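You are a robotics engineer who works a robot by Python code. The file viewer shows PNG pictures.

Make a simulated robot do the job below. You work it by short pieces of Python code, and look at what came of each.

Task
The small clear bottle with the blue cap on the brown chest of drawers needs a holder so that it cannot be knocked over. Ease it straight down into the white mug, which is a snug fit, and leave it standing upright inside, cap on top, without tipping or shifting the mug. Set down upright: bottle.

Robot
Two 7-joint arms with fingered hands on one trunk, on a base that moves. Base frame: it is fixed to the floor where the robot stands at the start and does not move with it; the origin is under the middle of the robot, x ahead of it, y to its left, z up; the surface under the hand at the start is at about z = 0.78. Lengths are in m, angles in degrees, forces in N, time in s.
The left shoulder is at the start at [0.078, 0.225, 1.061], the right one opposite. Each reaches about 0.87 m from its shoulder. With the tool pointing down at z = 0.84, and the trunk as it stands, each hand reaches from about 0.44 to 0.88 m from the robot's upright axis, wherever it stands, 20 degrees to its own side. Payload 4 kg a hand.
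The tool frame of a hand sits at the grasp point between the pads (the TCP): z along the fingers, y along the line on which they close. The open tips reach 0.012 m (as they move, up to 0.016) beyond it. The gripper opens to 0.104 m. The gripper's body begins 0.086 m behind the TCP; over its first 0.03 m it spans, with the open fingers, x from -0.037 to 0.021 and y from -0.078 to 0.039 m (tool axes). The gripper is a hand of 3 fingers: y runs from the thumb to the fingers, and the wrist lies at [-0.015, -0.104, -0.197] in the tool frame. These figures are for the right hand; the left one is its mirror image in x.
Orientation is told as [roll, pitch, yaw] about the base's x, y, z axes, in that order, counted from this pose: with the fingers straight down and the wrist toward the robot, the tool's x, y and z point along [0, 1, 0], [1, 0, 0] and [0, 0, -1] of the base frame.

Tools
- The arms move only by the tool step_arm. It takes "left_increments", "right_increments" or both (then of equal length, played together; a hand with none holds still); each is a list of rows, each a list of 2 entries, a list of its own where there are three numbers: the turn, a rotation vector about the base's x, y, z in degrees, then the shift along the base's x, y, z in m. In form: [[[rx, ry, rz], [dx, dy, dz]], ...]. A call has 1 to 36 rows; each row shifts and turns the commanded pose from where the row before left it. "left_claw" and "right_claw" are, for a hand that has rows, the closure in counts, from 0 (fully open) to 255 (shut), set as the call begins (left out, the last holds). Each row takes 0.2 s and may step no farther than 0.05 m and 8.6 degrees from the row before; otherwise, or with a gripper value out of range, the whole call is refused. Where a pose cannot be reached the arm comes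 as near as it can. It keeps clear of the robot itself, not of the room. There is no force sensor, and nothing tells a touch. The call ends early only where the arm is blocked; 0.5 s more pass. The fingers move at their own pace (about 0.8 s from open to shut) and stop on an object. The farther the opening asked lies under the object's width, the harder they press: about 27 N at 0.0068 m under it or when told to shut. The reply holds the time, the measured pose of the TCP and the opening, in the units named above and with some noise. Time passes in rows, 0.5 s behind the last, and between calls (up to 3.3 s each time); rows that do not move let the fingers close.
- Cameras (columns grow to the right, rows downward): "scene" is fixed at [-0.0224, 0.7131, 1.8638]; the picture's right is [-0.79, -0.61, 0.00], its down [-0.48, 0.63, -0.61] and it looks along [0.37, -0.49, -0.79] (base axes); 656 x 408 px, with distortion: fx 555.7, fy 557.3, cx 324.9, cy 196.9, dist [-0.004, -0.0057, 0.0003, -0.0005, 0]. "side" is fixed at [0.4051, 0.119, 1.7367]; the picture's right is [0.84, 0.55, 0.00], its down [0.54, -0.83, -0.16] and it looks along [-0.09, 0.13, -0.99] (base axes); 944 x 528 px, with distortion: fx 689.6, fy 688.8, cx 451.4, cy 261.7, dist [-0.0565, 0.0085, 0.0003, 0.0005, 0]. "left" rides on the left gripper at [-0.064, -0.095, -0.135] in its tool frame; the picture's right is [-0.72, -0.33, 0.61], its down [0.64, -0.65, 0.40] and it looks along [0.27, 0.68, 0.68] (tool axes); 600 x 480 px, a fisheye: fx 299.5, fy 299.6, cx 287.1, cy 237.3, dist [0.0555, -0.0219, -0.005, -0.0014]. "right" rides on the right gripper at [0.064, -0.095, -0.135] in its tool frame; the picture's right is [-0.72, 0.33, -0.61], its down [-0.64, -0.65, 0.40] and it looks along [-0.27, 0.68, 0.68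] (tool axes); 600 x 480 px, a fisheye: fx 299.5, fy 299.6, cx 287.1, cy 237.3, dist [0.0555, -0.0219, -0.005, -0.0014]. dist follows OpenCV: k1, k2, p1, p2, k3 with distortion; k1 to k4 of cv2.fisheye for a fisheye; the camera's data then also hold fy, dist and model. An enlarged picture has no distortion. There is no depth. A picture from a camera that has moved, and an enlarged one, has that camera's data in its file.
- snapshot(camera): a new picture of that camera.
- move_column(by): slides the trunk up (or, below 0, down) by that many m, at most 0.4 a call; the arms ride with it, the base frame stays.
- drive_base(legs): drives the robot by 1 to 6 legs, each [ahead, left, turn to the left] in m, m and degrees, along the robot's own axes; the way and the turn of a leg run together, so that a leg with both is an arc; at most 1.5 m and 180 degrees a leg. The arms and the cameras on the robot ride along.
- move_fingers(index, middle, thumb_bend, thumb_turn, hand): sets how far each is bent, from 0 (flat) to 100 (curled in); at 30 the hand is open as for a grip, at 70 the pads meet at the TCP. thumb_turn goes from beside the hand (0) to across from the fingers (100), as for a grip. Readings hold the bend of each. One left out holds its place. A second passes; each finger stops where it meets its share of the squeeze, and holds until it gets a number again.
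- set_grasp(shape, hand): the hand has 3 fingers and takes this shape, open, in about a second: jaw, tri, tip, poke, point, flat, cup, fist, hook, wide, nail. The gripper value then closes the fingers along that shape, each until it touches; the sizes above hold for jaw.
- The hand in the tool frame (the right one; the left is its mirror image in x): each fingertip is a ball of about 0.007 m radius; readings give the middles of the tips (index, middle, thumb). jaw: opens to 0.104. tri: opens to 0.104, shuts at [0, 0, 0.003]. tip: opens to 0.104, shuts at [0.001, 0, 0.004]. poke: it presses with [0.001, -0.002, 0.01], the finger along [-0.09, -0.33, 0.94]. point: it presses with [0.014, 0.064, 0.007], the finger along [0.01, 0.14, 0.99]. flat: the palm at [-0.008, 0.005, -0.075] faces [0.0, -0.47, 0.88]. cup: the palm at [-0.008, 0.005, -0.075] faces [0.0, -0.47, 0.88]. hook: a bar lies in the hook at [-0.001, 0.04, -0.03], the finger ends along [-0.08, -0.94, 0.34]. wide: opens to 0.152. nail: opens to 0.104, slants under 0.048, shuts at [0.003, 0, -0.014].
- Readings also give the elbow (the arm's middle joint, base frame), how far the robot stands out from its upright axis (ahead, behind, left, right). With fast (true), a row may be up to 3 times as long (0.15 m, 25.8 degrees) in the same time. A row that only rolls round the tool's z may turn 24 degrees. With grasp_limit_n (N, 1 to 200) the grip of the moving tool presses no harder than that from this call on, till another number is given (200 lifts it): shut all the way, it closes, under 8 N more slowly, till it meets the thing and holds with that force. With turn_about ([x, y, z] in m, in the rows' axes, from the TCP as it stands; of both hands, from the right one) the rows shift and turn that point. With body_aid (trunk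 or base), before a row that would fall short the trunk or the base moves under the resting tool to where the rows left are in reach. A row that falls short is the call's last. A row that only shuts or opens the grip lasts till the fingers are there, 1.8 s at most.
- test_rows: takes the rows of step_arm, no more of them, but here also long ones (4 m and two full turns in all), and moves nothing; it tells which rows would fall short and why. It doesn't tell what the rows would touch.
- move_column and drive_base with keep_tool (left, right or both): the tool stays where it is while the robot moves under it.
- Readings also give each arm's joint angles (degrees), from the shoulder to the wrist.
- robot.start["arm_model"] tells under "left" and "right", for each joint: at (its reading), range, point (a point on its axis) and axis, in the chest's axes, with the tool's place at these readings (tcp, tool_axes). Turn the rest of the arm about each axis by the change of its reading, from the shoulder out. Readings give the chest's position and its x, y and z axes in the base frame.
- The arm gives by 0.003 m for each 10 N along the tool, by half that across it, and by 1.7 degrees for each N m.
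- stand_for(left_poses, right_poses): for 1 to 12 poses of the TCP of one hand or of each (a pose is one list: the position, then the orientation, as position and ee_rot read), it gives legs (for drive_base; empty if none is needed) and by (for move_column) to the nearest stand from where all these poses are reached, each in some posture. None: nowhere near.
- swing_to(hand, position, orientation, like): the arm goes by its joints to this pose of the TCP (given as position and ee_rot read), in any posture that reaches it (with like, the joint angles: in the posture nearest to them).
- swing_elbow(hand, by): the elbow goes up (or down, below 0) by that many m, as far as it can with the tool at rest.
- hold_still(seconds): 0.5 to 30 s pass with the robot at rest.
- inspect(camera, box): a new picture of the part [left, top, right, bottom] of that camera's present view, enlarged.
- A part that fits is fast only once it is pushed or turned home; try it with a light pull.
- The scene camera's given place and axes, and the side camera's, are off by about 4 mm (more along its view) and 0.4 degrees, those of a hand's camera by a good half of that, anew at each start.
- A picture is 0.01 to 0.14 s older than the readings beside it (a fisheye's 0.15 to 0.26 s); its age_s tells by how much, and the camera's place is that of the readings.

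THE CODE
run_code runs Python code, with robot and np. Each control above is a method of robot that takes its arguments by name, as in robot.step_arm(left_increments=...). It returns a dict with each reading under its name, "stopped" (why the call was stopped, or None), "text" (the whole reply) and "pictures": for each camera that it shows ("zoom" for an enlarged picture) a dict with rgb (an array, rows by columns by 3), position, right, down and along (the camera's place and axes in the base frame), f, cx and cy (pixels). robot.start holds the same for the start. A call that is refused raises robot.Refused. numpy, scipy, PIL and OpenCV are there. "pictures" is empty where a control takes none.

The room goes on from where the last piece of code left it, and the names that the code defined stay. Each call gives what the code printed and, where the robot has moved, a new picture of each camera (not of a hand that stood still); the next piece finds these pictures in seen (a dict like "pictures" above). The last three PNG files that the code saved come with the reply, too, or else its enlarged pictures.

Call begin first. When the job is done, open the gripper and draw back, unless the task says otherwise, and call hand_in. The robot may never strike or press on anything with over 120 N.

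Request:
begin()

```text
The code runs in /workdir/runs/start0.
clock: 0.0
left_position: [0.446, 0.3786, 1.0597]
left_ee_rot: [-0.2, 0.1, 0.1]
left_opening: 0.1036
left_shape: jaw
left_bend: [30.0, 30.0, 30.0, 97.0]
left_fingertips: [[-0.006, 0.0591, 0.003], [0.0108, 0.0594, 0.0036], [-0.0002, -0.0589, 0.002]]
left_joint angles: [22.2, 80.2, 23.1, 120.8, 82.8, -102.2, 32.4]
left_elbow: [0.1558, 0.5331, 1.0373]
right_position: [0.6076, -0.0676, 1.0195]
right_ee_rot: [-0.1, 0.1, 0.0]
right_opening: 0.1032
right_shape: jaw
right_bend: [30.0, 30.0, 30.0, 97.0]
right_fingertips: [[0.0062, 0.0587, 0.003], [-0.0108, 0.0588, 0.0036], [-0.0004, -0.0584, 0.0018]]
right_joint angles: [67.8, 26.7, -23.0, 100.0, 35.9, -115.4, 46.0]
right_elbow: [0.3936, -0.2875, 0.9948]
trunk travel left (down, up): [-0.475, 0.465]
robot x, y, heading: [0.0013, -0.003, 0.1]
stands out: [0.683, 0.305, 0.612, 0.359]
chest position: [0.0033, 0.0021, 1.0599]
chest axes: [[1.0, 0.0, -0.0024], [0.0, 1.0, -0.0015], [0.0024, 0.0015, 1.0]]
at 0 s; pictures: scene, right, left, side
```

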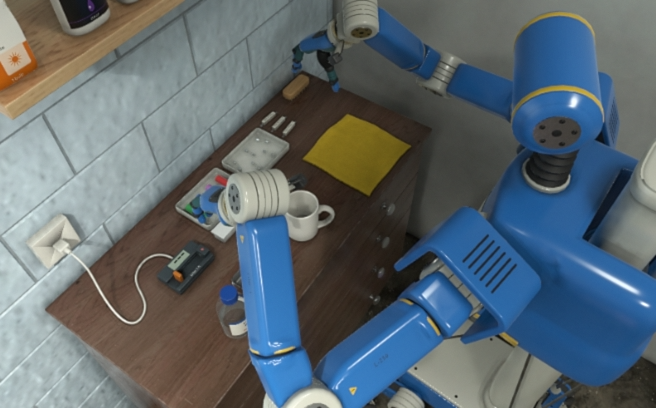

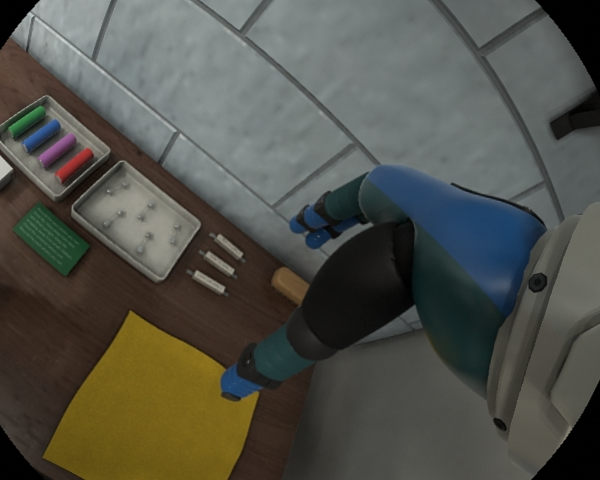

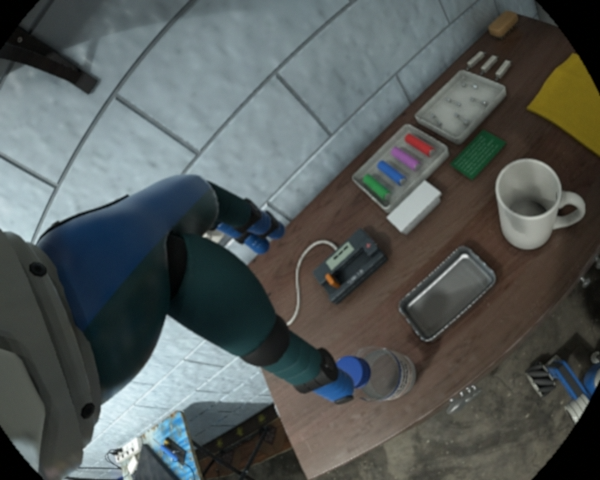

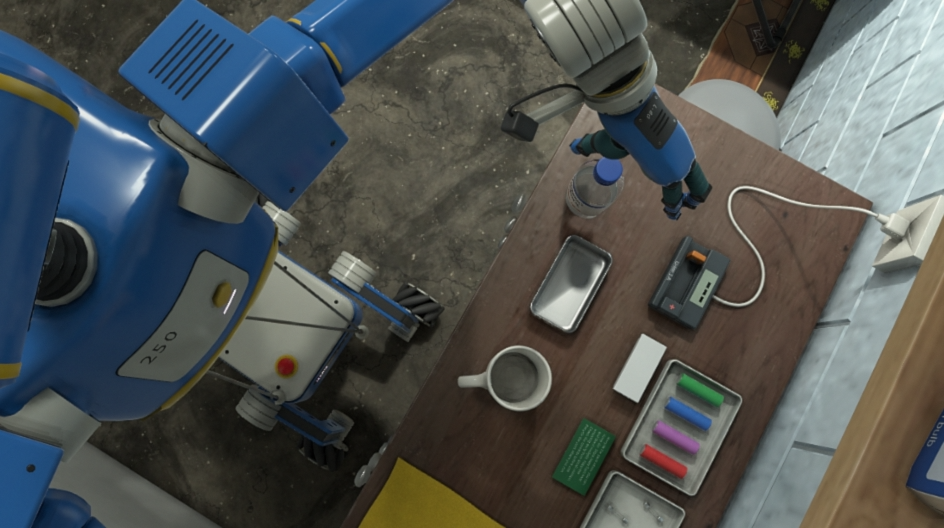

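```python
from PIL import Image
print(robot.start.keys())
for k,v in robot.start['pictures'].items():
    print(k,{a:b for a,b in v.items() if a!='rgb'})
z1=robot.inspect(camera='side',box=[540,130,660,250])
z2=robot.inspect(camera='side',box=[440,320,570,440])
print(z1['text'])
print({a:b for a,b in z1['pictures']['zoom'].items() if a!='rgb'})
print({a:b for a,b in z2['pictures']['zoom'].items() if a!='rgb'})
print(robot.start['arm_model'])
```

```text
dict_keys(['stopped', 'text', 'clock', 'left_position', 'left_ee_rot', 'left_opening', 'left_shape', 'left_bend', 'left_fingertips', 'left_joint angles', 'left_elbow', 'right_position', 'right_ee_rot', 'right_opening', 'right_shape', 'right_bend', 'right_fingertips', 'right_joint angles', 'right_elbow', 'trunk travel left (down, up)', 'robot x, y, heading', 'stands out', 'chest position', 'chest axes', 'pictures', 'arm_model'])
scene {'position': array([-0.0224,  0.7131,  1.8638]), 'right': array([-0.7927, -0.6096,  0.    ]), 'down': array([-0.4817,  0.6263, -0.613 ]), 'along': array([ 0.3737, -0.4859, -0.7901]), 'f': 555.7, 'cx': 324.9, 'cy': 196.9, 'fy': 557.3, 'dist': array([-0.004 , -0.0057,  0.0003, -0.0005,  0.    ]), 'model': 'radial', 'age_s': 0.09}
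right {'position': array([ 0.512 , -0.0042,  1.1559]), 'right': array([ 0.3276, -0.7178,  0.6143]), 'down': array([-0.6525, -0.6422, -0.4023]), 'along': array([ 0.6833, -0.269 , -0.6787]), 'f': 299.5, 'cx': 287.1, 'cy': 237.3, 'fy': 299.6, 'dist': array([ 0.0555, -0.0219, -0.005 , -0.0014]), 'model': 'fisheye', 'age_s': 0.217}
left {'position': array([0.3513, 0.3141, 1.1946]), 'right': array([-0.3271, -0.7193, -0.6128]), 'down': array([-0.6523,  0.6411, -0.4043]), 'along': array([ 0.6837,  0.2675, -0.679 ]), 'f': 299.5, 'cx': 287.1, 'cy': 237.3, 'fy': 299.6, 'dist': array([ 0.0555, -0.0219, -0.005 , -0.0014]), 'model': 'fisheye', 'age_s': 0.206}
side {'position': array([0.4051, 0.119 , 1.7367]), 'right': array([0.838 , 0.5457, 0.    ]), 'down': array([ 0.5387, -0.8272, -0.1595]), 'along': array([-0.0871,  0.1337, -0.9872]), 'f': 689.6, 'cx': 451.4, 'cy': 261.7, 'fy': 688.8, 'dist': array([-0.0565,  0.0085,  0.0003,  0.0005,  0.    ]), 'model': 'radial', 'age_s': 0.076}
4.32 times; it has an f, cx and cy of its own
{'position': array([0.4051, 0.119 , 1.7367]), 'right': array([0.838 , 0.5457, 0.    ]), 'down': array([ 0.5387, -0.8272, -0.1595]), 'along': array([-0.0871,  0.1337, -0.9872]), 'f': 2979.3, 'cx': -173.3, 'cy': 573.7, 'age_s': 0.076}
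{'position': array([0.4051, 0.119 , 1.7367]), 'right': array([0.838 , 0.5457, 0.    ]), 'down': array([ 0.5387, -0.8272, -0.1595]), 'along': array([-0.0871,  0.1337, -0.9872]), 'f': 2979.3, 'cx': 239.3, 'cy': -252.3, 'age_s': 0.076}
{'left': {'at': [22.17, 80.24, 23.1, 120.84, 82.83, -102.21, 32.44], 'range': [[-66.0, 170.0], [-23.0, 147.0], [-147.0, 147.0], [2.0, 144.0], [-164.0, 164.0], [-115.0, 115.0], [-172.0, 172.0]], 'point': [[0.0674, 0.1534, 0.0013], [0.0752, 0.223, 0.0028], [0.0917, 0.3167, -0.0102], [0.1516, 0.5344, -0.0197], [0.2212, 0.5052, 0.0557], [0.3363, 0.3909, 0.2007], [0.3696, 0.391, 0.157]], 'axis': [[0.0007, -0.9549, -0.2969], [0.9252, -0.112, 0.3626], [-0.1713, -0.9758, 0.1356], [0.6744, -0.2165, -0.7059], [-0.5288, 0.5255, -0.6664], [-0.4271, -0.8433, -0.3261], [-0.6049, -0.0015, 0.7963]], 'slides': [False, False, False, False, False, False, False], 'tcp': [0.4415, 0.3762, 0.0039], 'tool_axes': [[-0.0001, 1.0, 0.0019], [1.0, 0.0, 0.0039], [0.0039, 0.0019, -1.0]]}, 'right': {'at': [67.8, 26.68, -22.98, 100.04, 35.87, -115.38, 45.99], 'range': [[-66.0, 170.0], [-23.0, 147.0], [-147.0, 147.0], [2.0, 144.0], [-164.0, 164.0], [-115.0, 115.0], [-172.0, 172.0]], 'point': [[0.0674, -0.1566, 0.0008], [0.0865, -0.2228, 0.013], [0.1743, -0.2484, -0.0163], [0.3912, -0.2899, -0.0643], [0.4449, -0.2282, 0.0042], [0.4972, -0.087, 0.1613], [0.5304, -0.0869, 0.1175]], 'axis': [[-0.0007, -0.9558, 0.2941], [-0.3756, -0.2723, -0.8859], [0.914, -0.2672, -0.3054], [0.0054, -0.7447, 0.6674], [0.2401, 0.6488, 0.722], [0.5731, -0.6951, 0.434], [0.6049, 0.0016, -0.7963]], 'slides': [False, False, False, False, False, False, False], 'tcp': [0.6024, -0.0715, -0.0355], 'tool_axes': [[-0.0006, 1.0, 0.0016], [1.0, 0.0006, 0.0039], [0.0039, 0.0016, -1.0]]}}
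at 0 s; pictures: 002_zoom.png, 003_zoom.png
```

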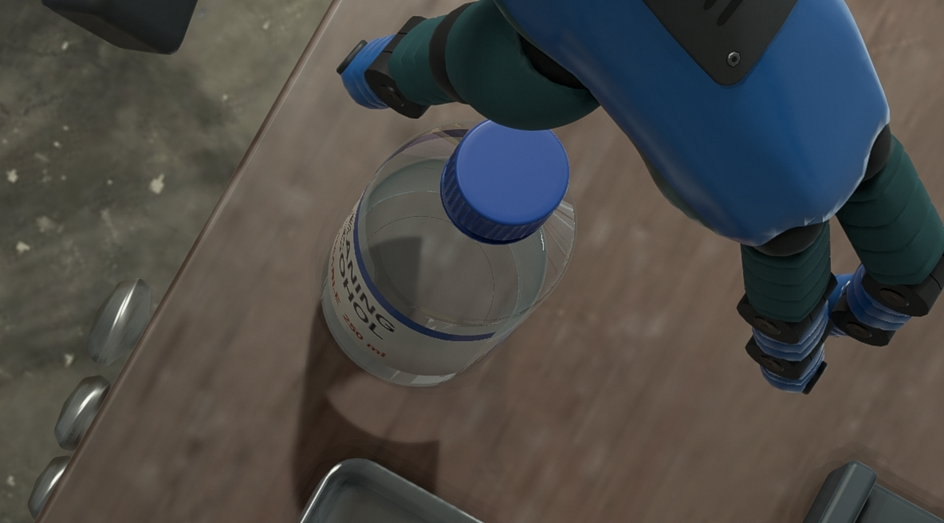

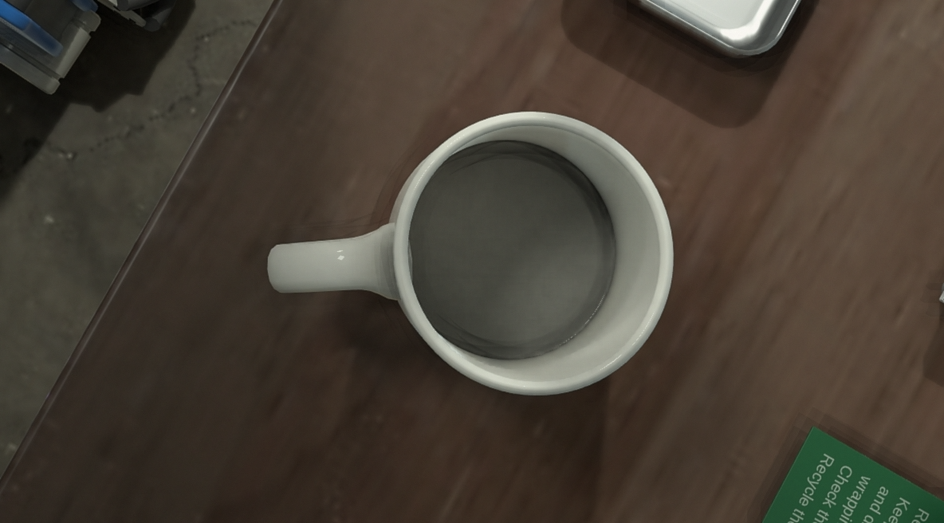

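```python
import cv2
def save(p,name):
    Image.fromarray(p['rgb']).save(name)
def meta(p): return {a:b for a,b in p.items() if a!='rgb'}
Z={}
Z['side_b']=z1['pictures']['zoom'];Z['side_m']=z2['pictures']['zoom']
Z['scene_b']=robot.inspect(camera='scene',box=[190,270,290,350])['pictures']['zoom']
Z['scene_m']=robot.inspect(camera='scene',box=[260,175,360,255])['pictures']['zoom']
Z['left_m']=robot.inspect(camera='left',box=[470,140,600,270])['pictures']['zoom']
for k in Z: print(k,meta(Z[k]))
```

```text
side_b {'position': array([0.4051, 0.119 , 1.7367]), 'right': array([0.838 , 0.5457, 0.    ]), 'down': array([ 0.5387, -0.8272, -0.1595]), 'along': array([-0.0871,  0.1337, -0.9872]), 'f': 2979.3, 'cx': -173.3, 'cy': 573.7, 'age_s': 0.076}
side_m {'position': array([0.4051, 0.119 , 1.7367]), 'right': array([0.838 , 0.5457, 0.    ]), 'down': array([ 0.5387, -0.8272, -0.1595]), 'along': array([-0.0871,  0.1337, -0.9872]), 'f': 2979.3, 'cx': 239.3, 'cy': -252.3, 'age_s': 0.076}
scene_b {'position': array([-0.0224,  0.7131,  1.8638]), 'right': array([-0.7927, -0.6096,  0.    ]), 'down': array([-0.4817,  0.6263, -0.613 ]), 'along': array([ 0.3737, -0.4859, -0.7901]), 'f': 2869.1, 'cx': 766.3, 'cy': -376.6, 'age_s': 0.09}
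scene_m {'position': array([-0.0224,  0.7131,  1.8638]), 'right': array([-0.7927, -0.6096,  0.    ]), 'down': array([-0.4817,  0.6263, -0.613 ]), 'along': array([ 0.3737, -0.4859, -0.7901]), 'f': 2869.1, 'cx': 404.8, 'cy': 112.5, 'age_s': 0.09}
left_m {'position': array([0.3513, 0.3141, 1.1946]), 'right': array([-0.3271, -0.7193, -0.6128]), 'down': array([-0.6523,  0.6411, -0.4043]), 'along': array([ 0.6837,  0.2675, -0.679 ]), 'f': 573.7, 'cx': -394.6, 'cy': 405.6, 'age_s': 0.206}
at 0 s; pictures: 004_zoom.png, 005_zoom.png, 006_zoom.png
```

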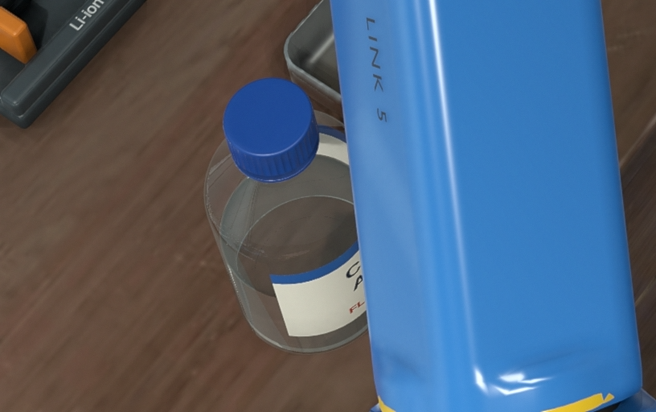

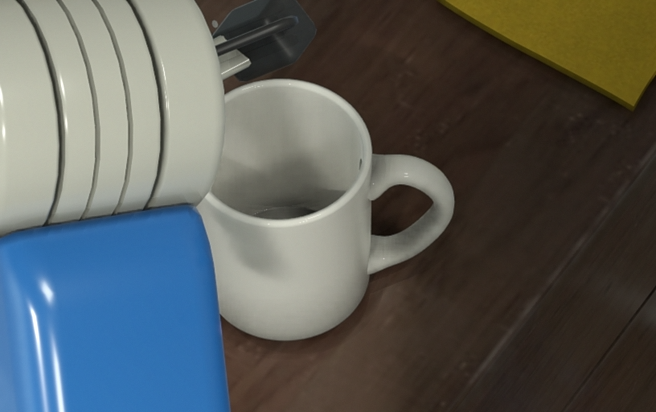

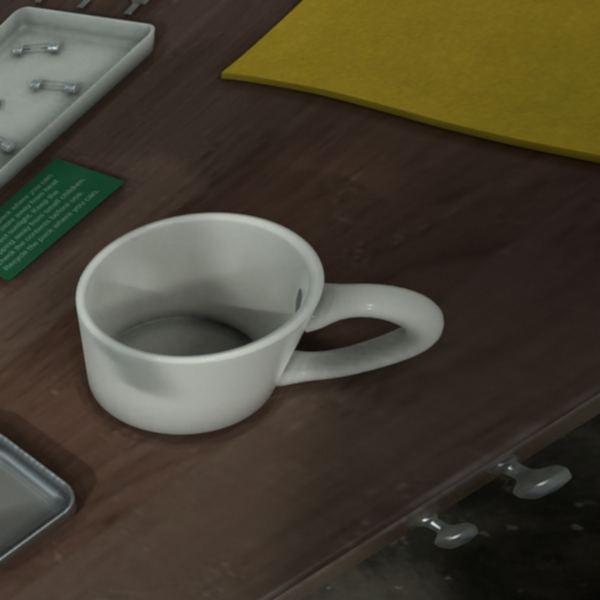

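```python
def ray(p,u,v):
    model=p.get('model')
    fy=p.get('fy',p['f'])
    if model is None or 'dist' not in p:
        x=(u-p['cx'])/p['f'];y=(v-p['cy'])/fy
    else:
        K=np.array([[p['f'],0,p['cx']],[0,fy,p['cy']],[0,0,1.]])
        pt=np.array([[[u,v]]],float)
        if model=='fisheye': x,y=cv2.fisheye.undistortPoints(pt,K,np.array(p['dist'],float))[0,0]
        else: x,y=cv2.undistortPoints(pt,K,np.array(p['dist'],float))[0,0]
    d=x*np.array(p['right'])+y*np.array(p['down'])+np.array(p['along'])
    return np.array(p['position'],float),d/np.linalg.norm(d)
def proj(p,P):
    P=np.atleast_2d(np.array(P,float))
    R=np.array([p['right'],p['down'],p['along']])
    c=(P-np.array(p['position']))@R.T
    fy=p.get('fy',p['f'])
    K=np.array([[p['f'],0,p['cx']],[0,fy,p['cy']],[0,0,1.]])
    model=p.get('model')
    if model is None or 'dist' not in p:
        return np.stack([c[:,0]/c[:,2]*p['f']+p['cx'],c[:,1]/c[:,2]*fy+p['cy']],1)
    if model=='fisheye':
        return cv2.fisheye.projectPoints(c[None],np.zeros(3),np.zeros(3),K,np.array(p['dist'],float))[0][0]
    return cv2.projectPoints(c,np.zeros(3),np.zeros(3),K,np.array(p['dist'],float))[0][:,0]
def tri(rs):
    A=np.zeros((3,3));b=np.zeros(3)
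    for o,d in rs:
        M=np.eye(3)-np.outer(d,d);A+=M;b+=M@o
    P=np.linalg.solve(A,b)
    return P,[np.linalg.norm((np.eye(3)-np.outer(d,d))@(P-o)) for o,d in rs]
def onz(p,u,v,z):
    o,d=ray(p,u,v);return o+d*(z-o[2])/d[2]
print(tri([ray(Z['side_b'],512,172),ray(Z['scene_b'],269,115)]))
print(tri([ray(Z['side_m'],533,253),ray(Z['scene_m'],285,152)]))
print(tri([ray(Z['side_m'],533,253),ray(Z['scene_m'],285,152),ray(Z['left_m'],203,284)]))
S=robot.start['pictures']
# cloth corner
print(tri([ray(S['side'],398,458),ray(S['scene'],369,195)]))
print(tri([ray(S['side'],398,458),ray(S['scene'],369,195),ray(S['right'],43,458)]))
```

```text
(array([0.43007496, 0.42846941, 0.9252365 ]), [np.float64(0.003361581186366842), np.float64(0.003361581186366724)])
(array([0.47546915, 0.15679504, 0.87711251]), [np.float64(0.003917188641728081), np.float64(0.003917188641728039)])
(array([0.47509443, 0.15651174, 0.87819494]), [np.float64(0.004279765888559555), np.float64(0.0036212165079833516), np.float64(0.0010209501226042716)])
(array([ 0.4049133 , -0.01583888,  0.79070563]), [np.float64(0.002405875873114612), np.float64(0.0024058758731146873)])
(array([ 0.40643544, -0.01826911,  0.78563774]), [np.float64(0.0031561177928476117), np.float64(0.00275312311348389), np.float64(0.0016457822625376602)])
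at 0 s; pictures: none, as the robot has not moved
```

```python
from scipy.spatial.transform import Rotation as Rot
R0=np.array([[0,1,0],[1,0,0],[0,0,-1.]]).T
def Rof(e): return Rot.from_euler('xyz',e,degrees=True)
last=dict(robot.start)
def upd(r):
    global last
    last={**last,**{k:v for k,v in r.items() if k not in('pictures',)}}
    return r
def rows_to(p0,e0,p1,e1,step=0.03,astep=6,nmin=1):
    dp=np.array(p1,float)-np.array(p0,float)
    rv=(Rof(e1)*Rof(e0).inv()).as_rotvec(degrees=True)
    n=int(max(nmin,np.ceil(np.linalg.norm(dp)/step),np.ceil(np.linalg.norm(rv)/astep)))
    return [[list(map(float,rv/n)),list(map(float,dp/n))] for _ in range(n)]
def show(r,h='left'):
    print('t',r.get('clock'),'stop',r.get('stopped'),h,r[h+'_position'],r[h+'_ee_rot'],'open',r[h+'_opening'],'j',r[h+'_joint angles'])
def path(pts,h='left'):
    p,e=last[h+'_position'],last[h+'_ee_rot'];rows=[]
    for q,f in pts:
        rows+=rows_to(p,e,q,f,step=0.5,astep=90);p,e=q,f
    return rows
for yaw in (0,-20,-40,20):
    e=[0,0,yaw]
    r=robot.test_rows(left_increments=path([([0.43,0.428,1.0],e),([0.43,0.428,0.914],e),([0.43,0.428,1.04],e),([0.475,0.157,1.04],e),([0.475,0.157,0.917],e)]))
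    print(yaw,r['text'])
```

```text
0 every row is in reach
left fingertips at the last pose, as now bent (base frame): [[0.532, 0.151, 0.915], [0.533, 0.168, 0.914], [0.415, 0.157, 0.916]]
-20 every row is in reach
left fingertips at the last pose, as now bent (base frame): [[0.527, 0.131, 0.915], [0.534, 0.147, 0.914], [0.419, 0.177, 0.916]]
-40 every row is in reach
left fingertips at the last pose, as now bent (base frame): [[0.515, 0.115, 0.915], [0.527, 0.127, 0.914], [0.429, 0.195, 0.916]]
20 every row is in reach
left fingertips at the last pose, as now bent (base frame): [[0.531, 0.171, 0.915], [0.526, 0.187, 0.914], [0.419, 0.137, 0.916]]
at 0 s; pictures: scene, side
```

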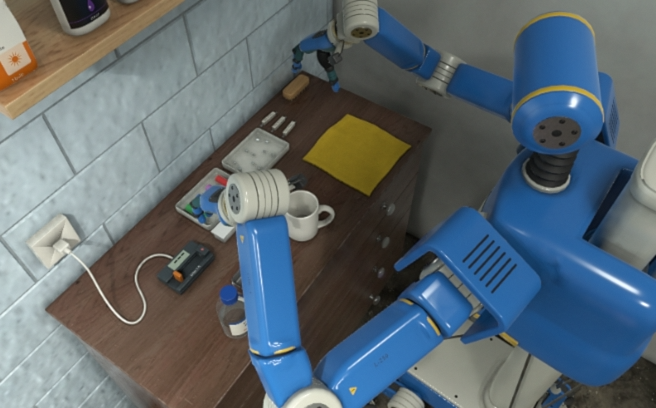

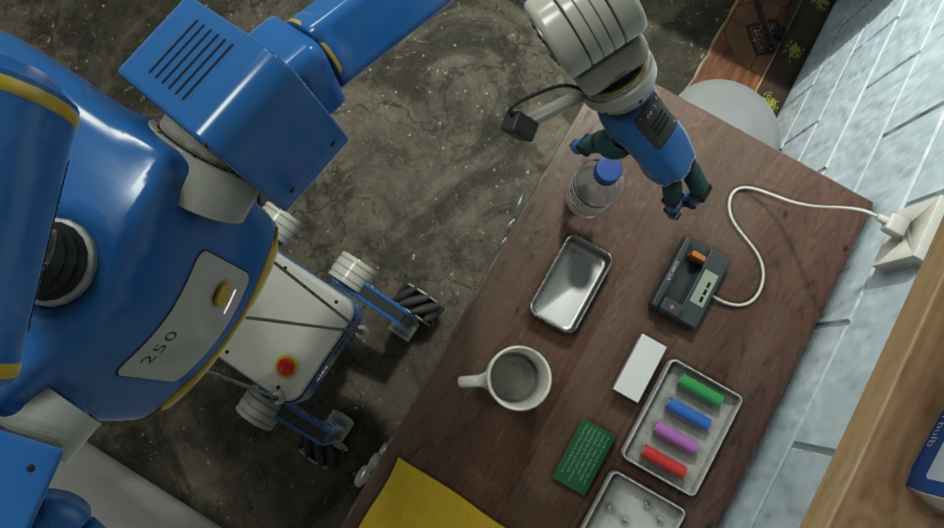

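```python
cmd={'left':(np.array([0.446,0.3786,1.0597]),np.array([0.,0,0])),'right':(np.array([0.6076,-0.0676,1.0195]),np.array([0.,0,0]))}
def go(p,e=None,h='left',step=0.025,astep=5,nmin=1,hold=0,**kw):
    p0,e0=cmd[h]
    if e is None: e=e0
    rows=rows_to(p0,e0,p,e,step,astep,nmin)+[[[0,0,0],[0,0,0]]]*hold
    assert len(rows)<=36,len(rows)
    r=upd(robot.step_arm(**{h+'_increments':rows},**kw))
    cmd[h]=(np.array(p,float),np.array(e,float))
    show(r,h)
    if r['stopped']: print(r['text'])
    return r
def zoomat(cam,P,half,name=None,base=None):
    p=base or robot.snapshot(camera=cam)['pictures'][cam]
    u,v=proj(p,P)[0]
    H,W=p['rgb'].shape[:2]
    box=[int(max(0,u-half)),int(max(0,v-half)),int(min(W,u+half)),int(min(H,v+half))]
    z=robot.inspect(camera=cam,box=box)['pictures']['zoom']
    if name: Z[name]=z; save(z,name+'.png')
    return z
r=go([0.475,0.157,1.02],hold=2)
print(r['text'])
M0=np.array([0.475,0.157,0.877]);B0=np.array([0.430,0.428,0.925])
z=zoomat('left',M0-[0,0,0.03],70,'L1m');print(meta(z))
```

```text
t 3.4 stop None left [0.4756, 0.1573, 1.0212] [-0.2, 0.1, 0.1] open 0.1036 j [70.1, 67.2, -34.3, 131.5, 73.6, -102.5, 71.7]
clock: 3.4
left_position: [0.4756, 0.1573, 1.0212]
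left_ee_rot: [-0.2, 0.1, 0.1]
left_opening: 0.1036
left_shape: jaw
left_bend: [30.0, 30.0, 30.0, 97.0]
left_fingertips: [[-0.006, 0.0591, 0.003], [0.0108, 0.0594, 0.0036], [-0.0002, -0.0589, 0.002]]
left_joint angles: [70.1, 67.2, -34.3, 131.5, 73.6, -102.5, 71.7]
left_elbow: [0.3002, 0.4591, 1.0947]
right_position: [0.6078, -0.0681, 1.0193]
right_ee_rot: [-0.1, 0.1, 0.0]
right_opening: 0.1032
right_shape: jaw
right_bend: [30.0, 30.0, 30.0, 97.0]
right_fingertips: [[0.0062, 0.0587, 0.003], [-0.0108, 0.0588, 0.0036], [-0.0004, -0.0584, 0.0018]]
right_joint angles: [67.6, 26.6, -23.1, 100.1, 35.8, -115.3, 46.0]
right_elbow: [0.3957, -0.2873, 0.9956]
left joints allow a turn about the tool's z of: [230.0, -140.0]
trunk travel left (down, up): [-0.475, 0.465]
robot x, y, heading: [0.0013, -0.003, 0.1]
stands out: [0.684, 0.304, 0.535, 0.36]
chest position: [0.003, 0.0013, 1.0607]
chest axes: [[1.0, 0.0, -0.0027], [0.0, 1.0, -0.0008], [0.0027, 0.0008, 1.0]]
{'position': array([0.3808, 0.0932, 1.1559]), 'right': array([-0.3267, -0.719 , -0.6135]), 'down': array([-0.6531,  0.6409, -0.4035]), 'along': array([ 0.6832,  0.2689, -0.6789]), 'f': 971.8, 'cx': -123.9, 'cy': -90.2, 'age_s': 0.208}
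at 3 s; pictures: scene, left, side, L1m.png
```

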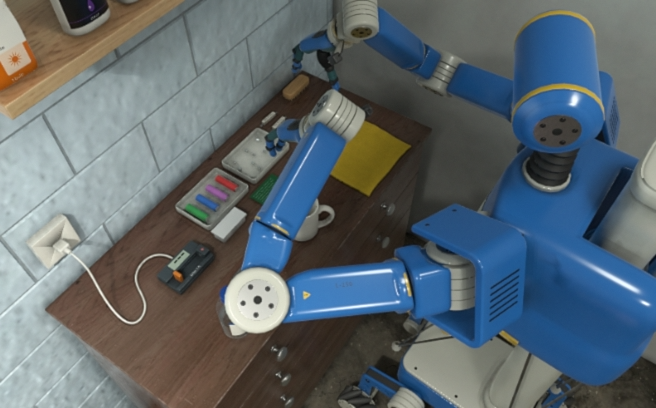

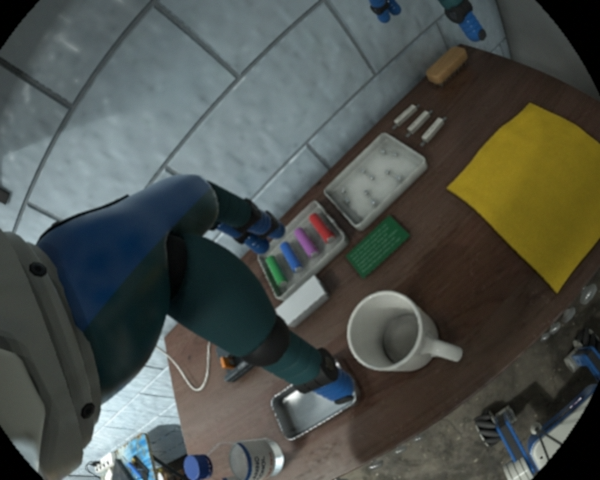

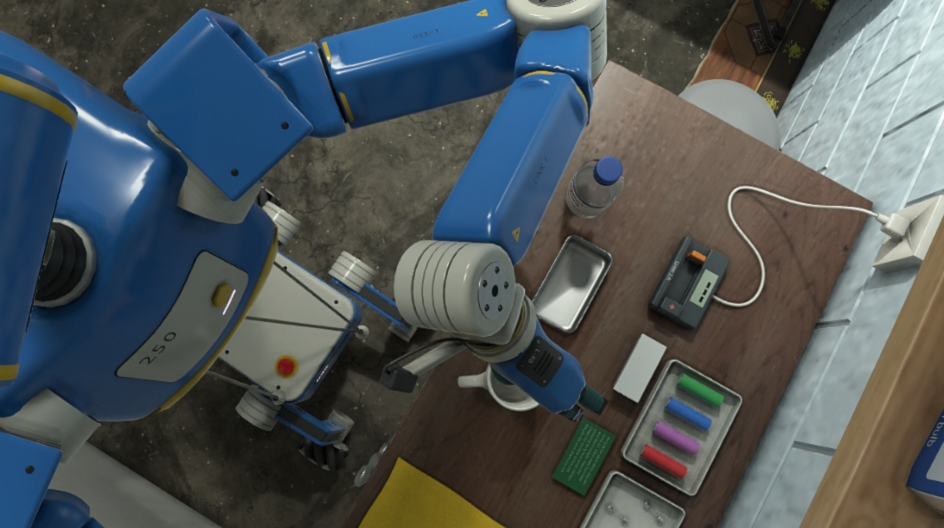

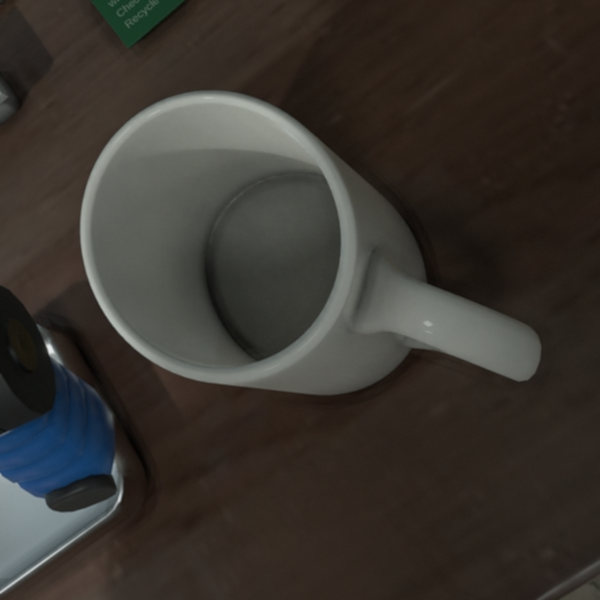

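```python
print('back corner',onz(S['side'],872,203,0.783),'back edge',onz(S['side'],712,520,0.783))
Z['side_b2']=robot.inspect(camera='side',box=[550,140,645,230])['pictures']['zoom']
for p,e in (([0.60,-0.06,0.93],[0,0,80]),([0.60,-0.06,0.93],[0,0,60]),([0.58,-0.06,0.93],[0,0,95])):
    r=robot.test_rows(right_increments=rows_to(cmd['right'][0],cmd['right'][1],p,e,0.03,6))
    print(p,e,r['text'])
```

```text
back corner [0.78486123 0.65343947 0.783     ] back edge [0.80499969 0.14458428 0.783     ]
[0.6, -0.06, 0.93] [0, 0, 80] every row is in reach
right fingertips at the last pose, as now bent (base frame): [[0.603, -0.004, 0.929], [0.62, -0.006, 0.928], [0.589, -0.121, 0.93]]
[0.6, -0.06, 0.93] [0, 0, 60] every row is in reach
right fingertips at the last pose, as now bent (base frame): [[0.622, -0.008, 0.928], [0.637, -0.016, 0.927], [0.569, -0.113, 0.929]]
[0.58, -0.06, 0.93] [0, 0, 95] every row is in reach
right fingertips at the last pose, as now bent (base frame): [[0.568, -0.004, 0.929], [0.585, -0.002, 0.928], [0.584, -0.12, 0.93]]
at 3 s; pictures: scene, side, 016_zoom.png
```

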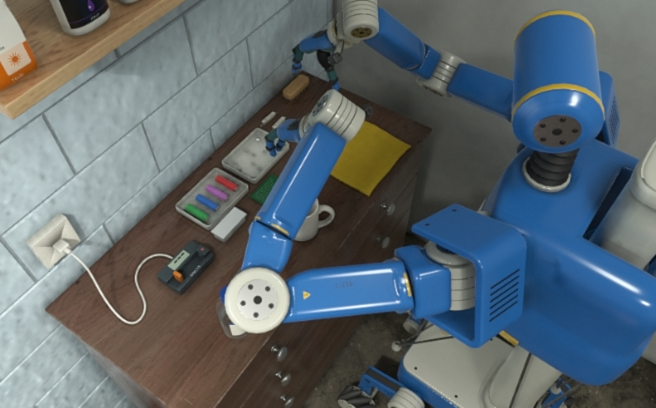

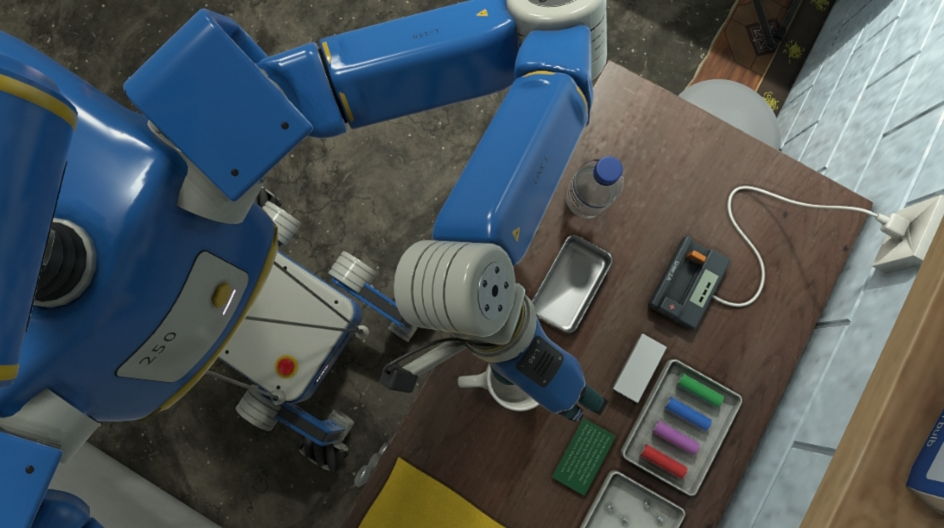

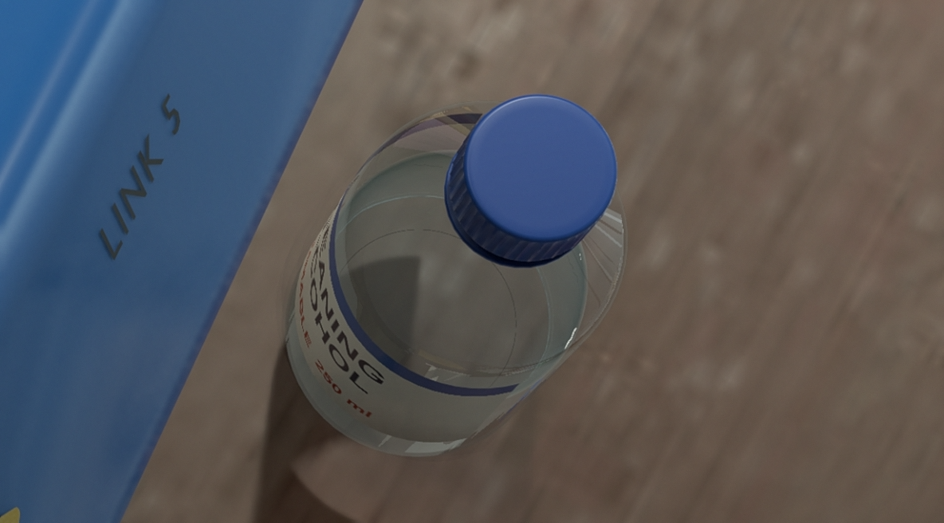

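```python
def onx(p,u,v,x):
    o,d=ray(p,u,v);return o+d*(x-o[0])/d[0]
for uv in((345,346),(415,330)): print('right',onx(S['right'],*uv,0.82))
for uv in((510,60),(497,5)): print('left',onx(seen['left'] if 'left' in seen else r0,*uv,0.82)) if 'left' in seen else None
print('scene wall foot',onz(S['scene'],408,235,0),onz(S['scene'],425,240,0))
print('chest corners',onz(S['scene'],432,127,0.783),onz(S['scene'],304,72,0.783))
save({'rgb':cv2.resize(S['scene']['rgb'],None,fx=2,fy=2,interpolation=cv2.INTER_CUBIC)},'a.png')
```

```text
right [ 0.82       -0.40948296  0.72123898]
right [ 0.82       -0.4132918   0.89143002]
left [ 0.82       -0.40798452  0.66714561]
left [ 0.82       -0.41283639  0.81645428]
scene wall foot [ 0.47532335 -0.4837177   0.        ] [ 4.08418733e-01 -5.04880440e-01 -2.22044605e-16]
chest corners [ 0.40388118 -0.32056813  0.783     ] [ 0.82463796 -0.28612022  0.783     ]
at 3 s; pictures: a.png
```

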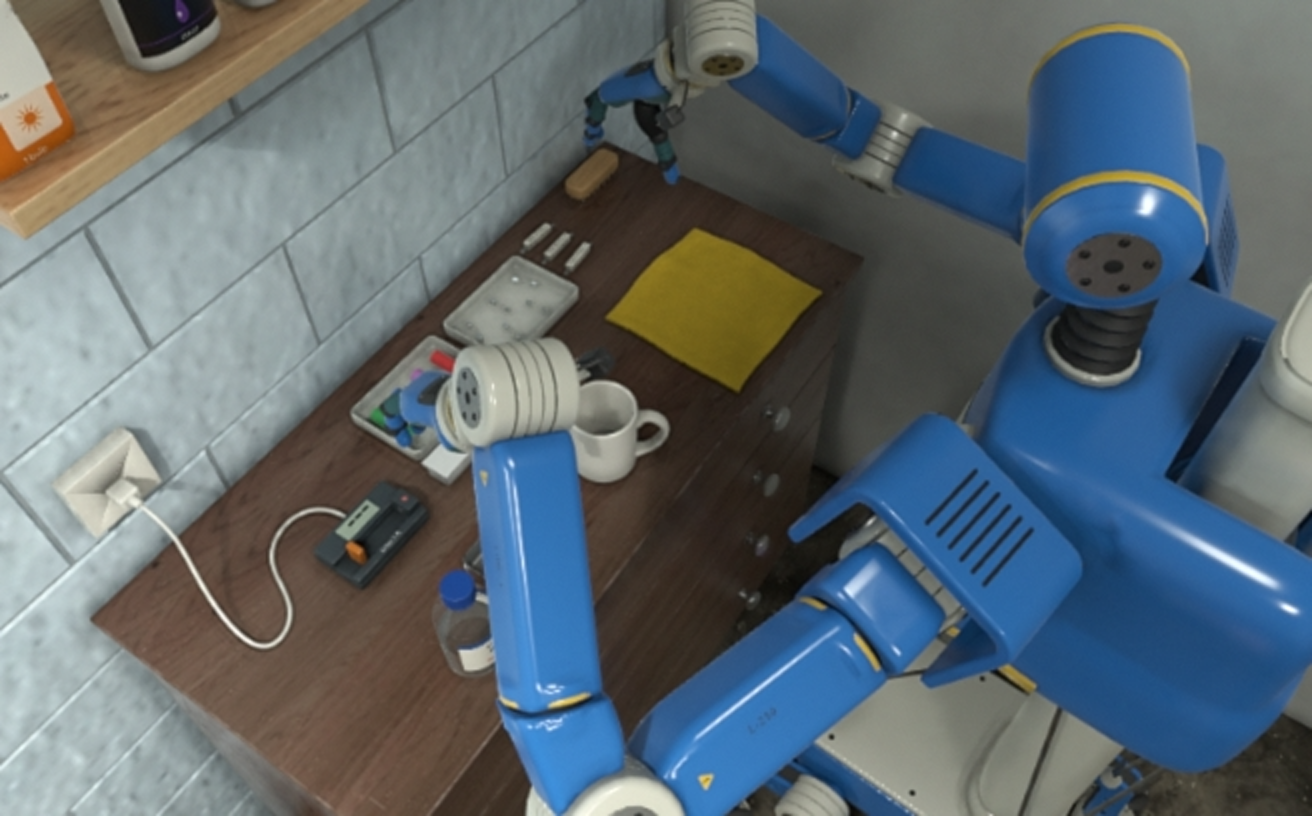

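```python
p0,e0=cmd['right']; p1=np.array([0.62,-0.04,0.94]); e1=np.array([0,0,75.])
for s in (0.2,0.4,0.6,0.8,1.0):
    r=go(p0+(p1-p0)*s,e0+(e1-e0)*s,h='right')
    print(r['right_elbow'],r['stands out'],r['chest position'])
    if r['stands out'][3]>0.385 or r['stopped']: break
```

```text
t 4.5 stop None right [0.6096, -0.0635, 1.004] [0.0, 0.1, 15.2] open 0.1032 j [68.2, 35.4, -29.1, 100.4, 50.9, -102.0, 39.5]
[0.3864, -0.3296, 1.0118] [0.687, 0.304, 0.535, 0.406] [0.0037, 0.0007, 1.0577]
at 5 s; pictures: scene, right, side
```

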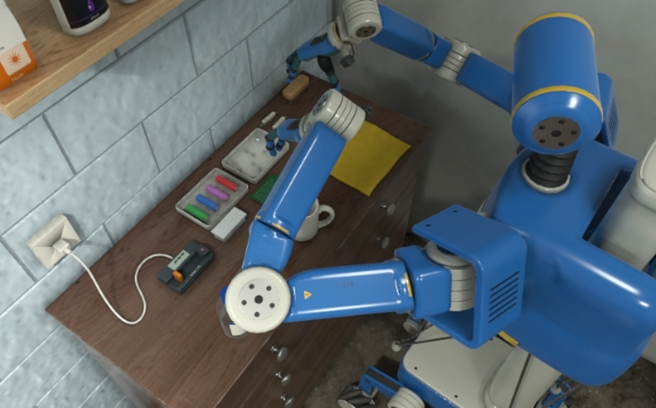

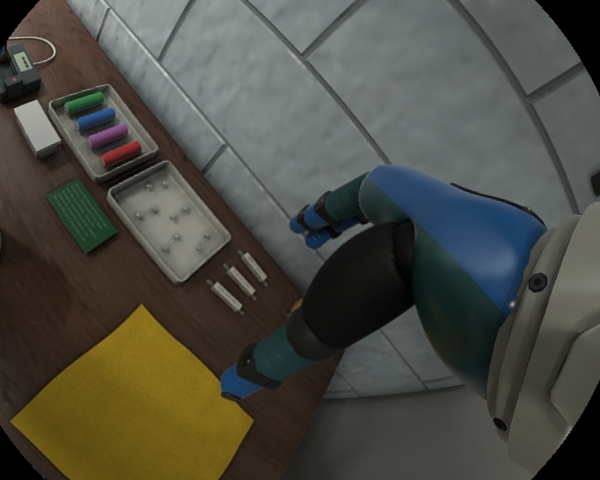

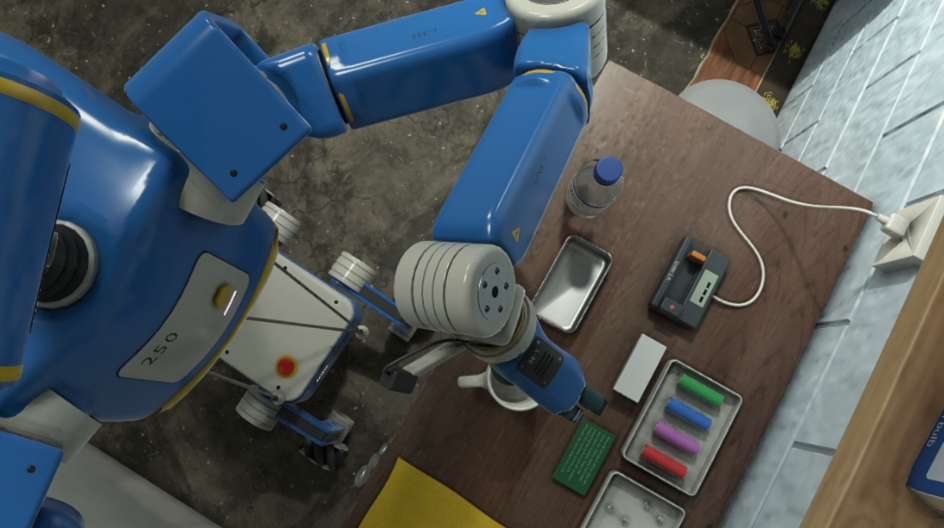

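```python
r=upd(robot.swing_elbow(hand='right',by=-0.025));print(r['text'])
```

```text
clock: 5.4
left_position: [0.4758, 0.1574, 1.021]
left_ee_rot: [-0.2, 0.1, 0.1]
left_opening: 0.1036
left_shape: jaw
left_bend: [30.0, 30.0, 30.0, 97.0]
left_fingertips: [[-0.006, 0.0591, 0.003], [0.0108, 0.0594, 0.0036], [-0.0002, -0.0589, 0.002]]
left_joint angles: [71.3, 68.1, -35.4, 131.3, 74.4, -101.7, 71.9]
left_elbow: [0.3007, 0.4617, 1.0971]
right_position: [0.609, -0.0632, 1.0043]
right_ee_rot: [0.1, 0.1, 15.1]
right_opening: 0.1032
right_shape: jaw
right_bend: [30.0, 30.0, 30.0, 97.0]
right_fingertips: [[0.0062, 0.0587, 0.003], [-0.0108, 0.0588, 0.0036], [-0.0004, -0.0584, 0.0018]]
right_joint angles: [65.1, 28.9, -22.3, 100.2, 43.6, -107.1, 34.5]
right_elbow: [0.3869, -0.3053, 0.9818]
trunk travel left (down, up): [-0.475, 0.465]
robot x, y, heading: [0.0013, -0.003, 0.1]
stands out: [0.688, 0.304, 0.535, 0.378]
chest position: [0.0035, 0.0013, 1.0575]
chest axes: [[1.0, -0.0001, -0.0029], [0.0001, 1.0, -0.001], [0.0029, 0.001, 1.0]]
at 5 s; pictures: scene, side
```

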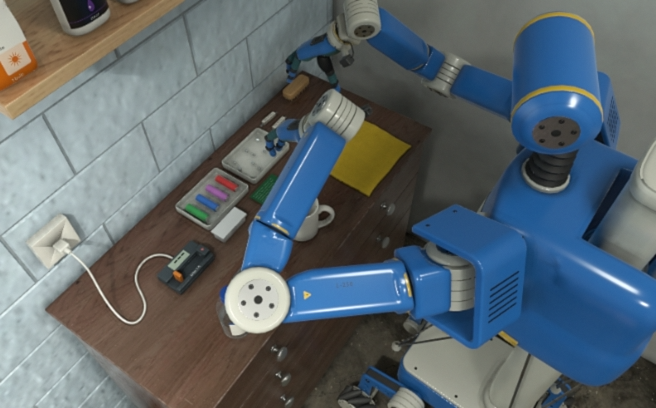

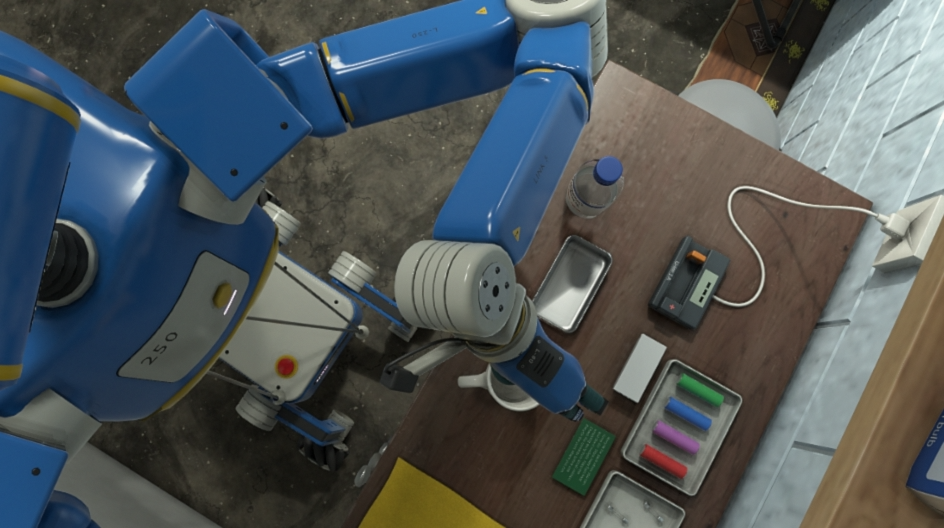

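```python
o1,d1=ray(S['side'],944,240);_,d2=ray(S['side'],797,526);n=np.cross(d1,d2)
for uv in((12,117),(180,2)):
    o,d=ray(S['scene'],*uv);print('shelf',o+d*((o1-o)@n)/(d@n))
POSE={}
POSE['L1m']=([0.4756, 0.1573, 1.0212],[-0.2,0.1,0.1])
r=go([0.475,0.157,0.99],[0,0,-40],hold=2);print(r['left_elbow'],r['stands out'])
z=zoomat('left',M0-[0,0,0.02],75,'L2m');POSE['L2m']=(r['left_position'],r['left_ee_rot'])
```

```text
shelf [0.58475749 0.55464538 1.38478395]
shelf [0.58021507 0.27380118 1.40088206]
t 7.4 stop None left [0.4732, 0.1565, 0.9909] [-0.3, 0.0, -40.0] open 0.1036 j [55.3, 72.6, -26.0, 127.4, 87.2, -79.1, 25.4]
[0.2592, 0.4933, 1.0599] [0.688, 0.304, 0.568, 0.378]
at 7 s; pictures: scene, left, side, L2m.png
```

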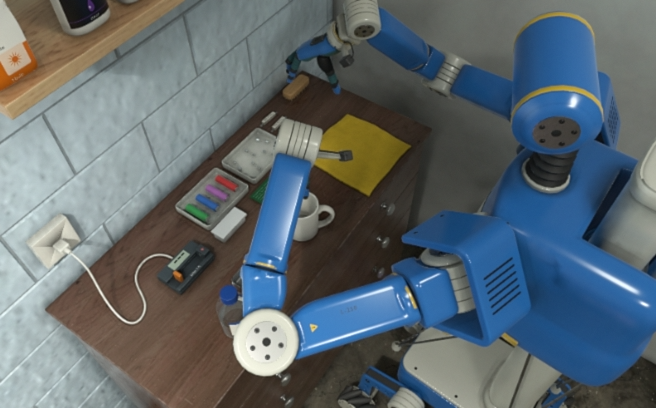

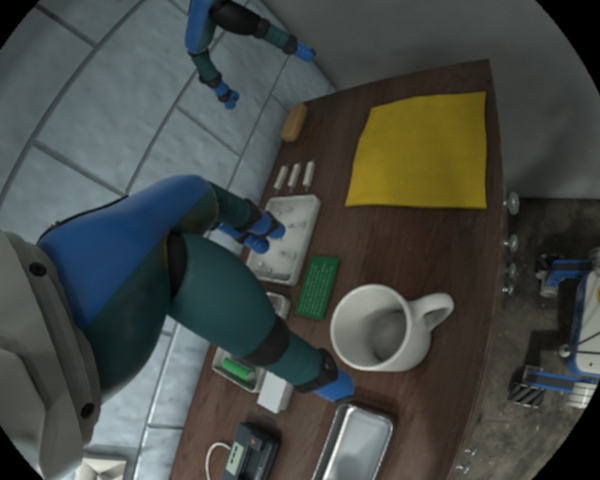

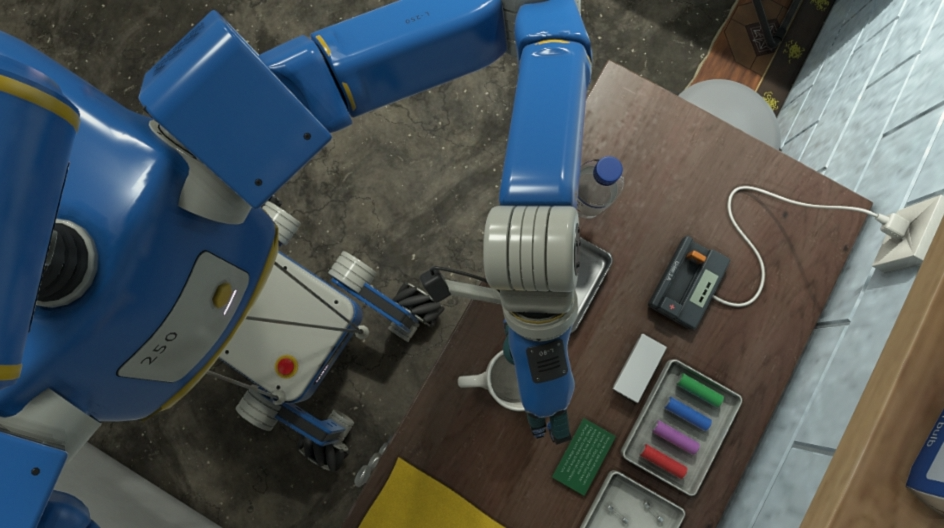

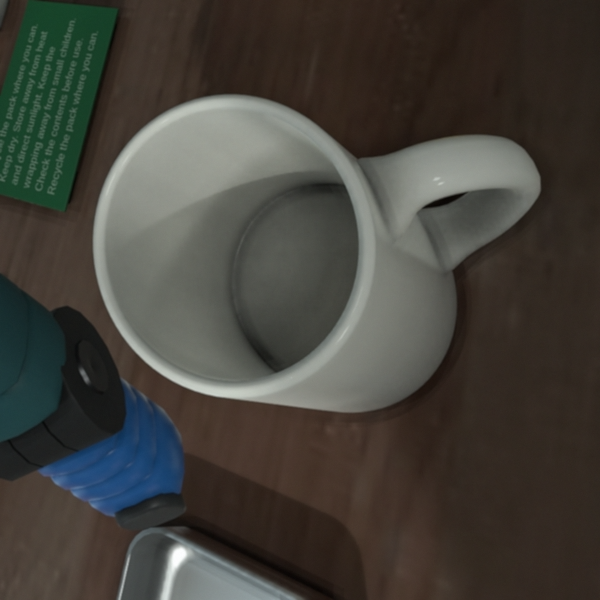

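```python
r=go([0.475,0.157,0.99],[0,0,-85],hold=2);print(r['left_elbow'],r['stands out'])
z=zoomat('left',M0-[0,0,0.02],75,'L3m');POSE['L3m']=(r['left_position'],r['left_ee_rot'])
r=go([0.475,0.20,0.99],[0,0,-85],hold=2);print(r['left_elbow'],r['stands out'])
z=zoomat('left',M0-[0,0,0.02],75,'L4m');POSE['L4m']=(r['left_position'],r['left_ee_rot'])
```

```text
t 10.1 stop None left [0.4732, 0.1564, 0.9906] [0.0, -0.3, -85.0] open 0.1036 j [54.6, 63.4, -23.5, 111.4, 109.1, -87.2, -26.6]
[0.2872, 0.4642, 1.0242] [0.688, 0.304, 0.549, 0.378]
t 11.2 stop None left [0.4742, 0.1986, 0.991] [0.0, -0.3, -85.0] open 0.1036 j [50.1, 67.6, -19.3, 109.6, 112.2, -89.1, -32.4]
[0.2665, 0.4881, 1.0282] [0.688, 0.304, 0.566, 0.378]
at 11 s; pictures: scene, left, side, L3m.png, L4m.png
```

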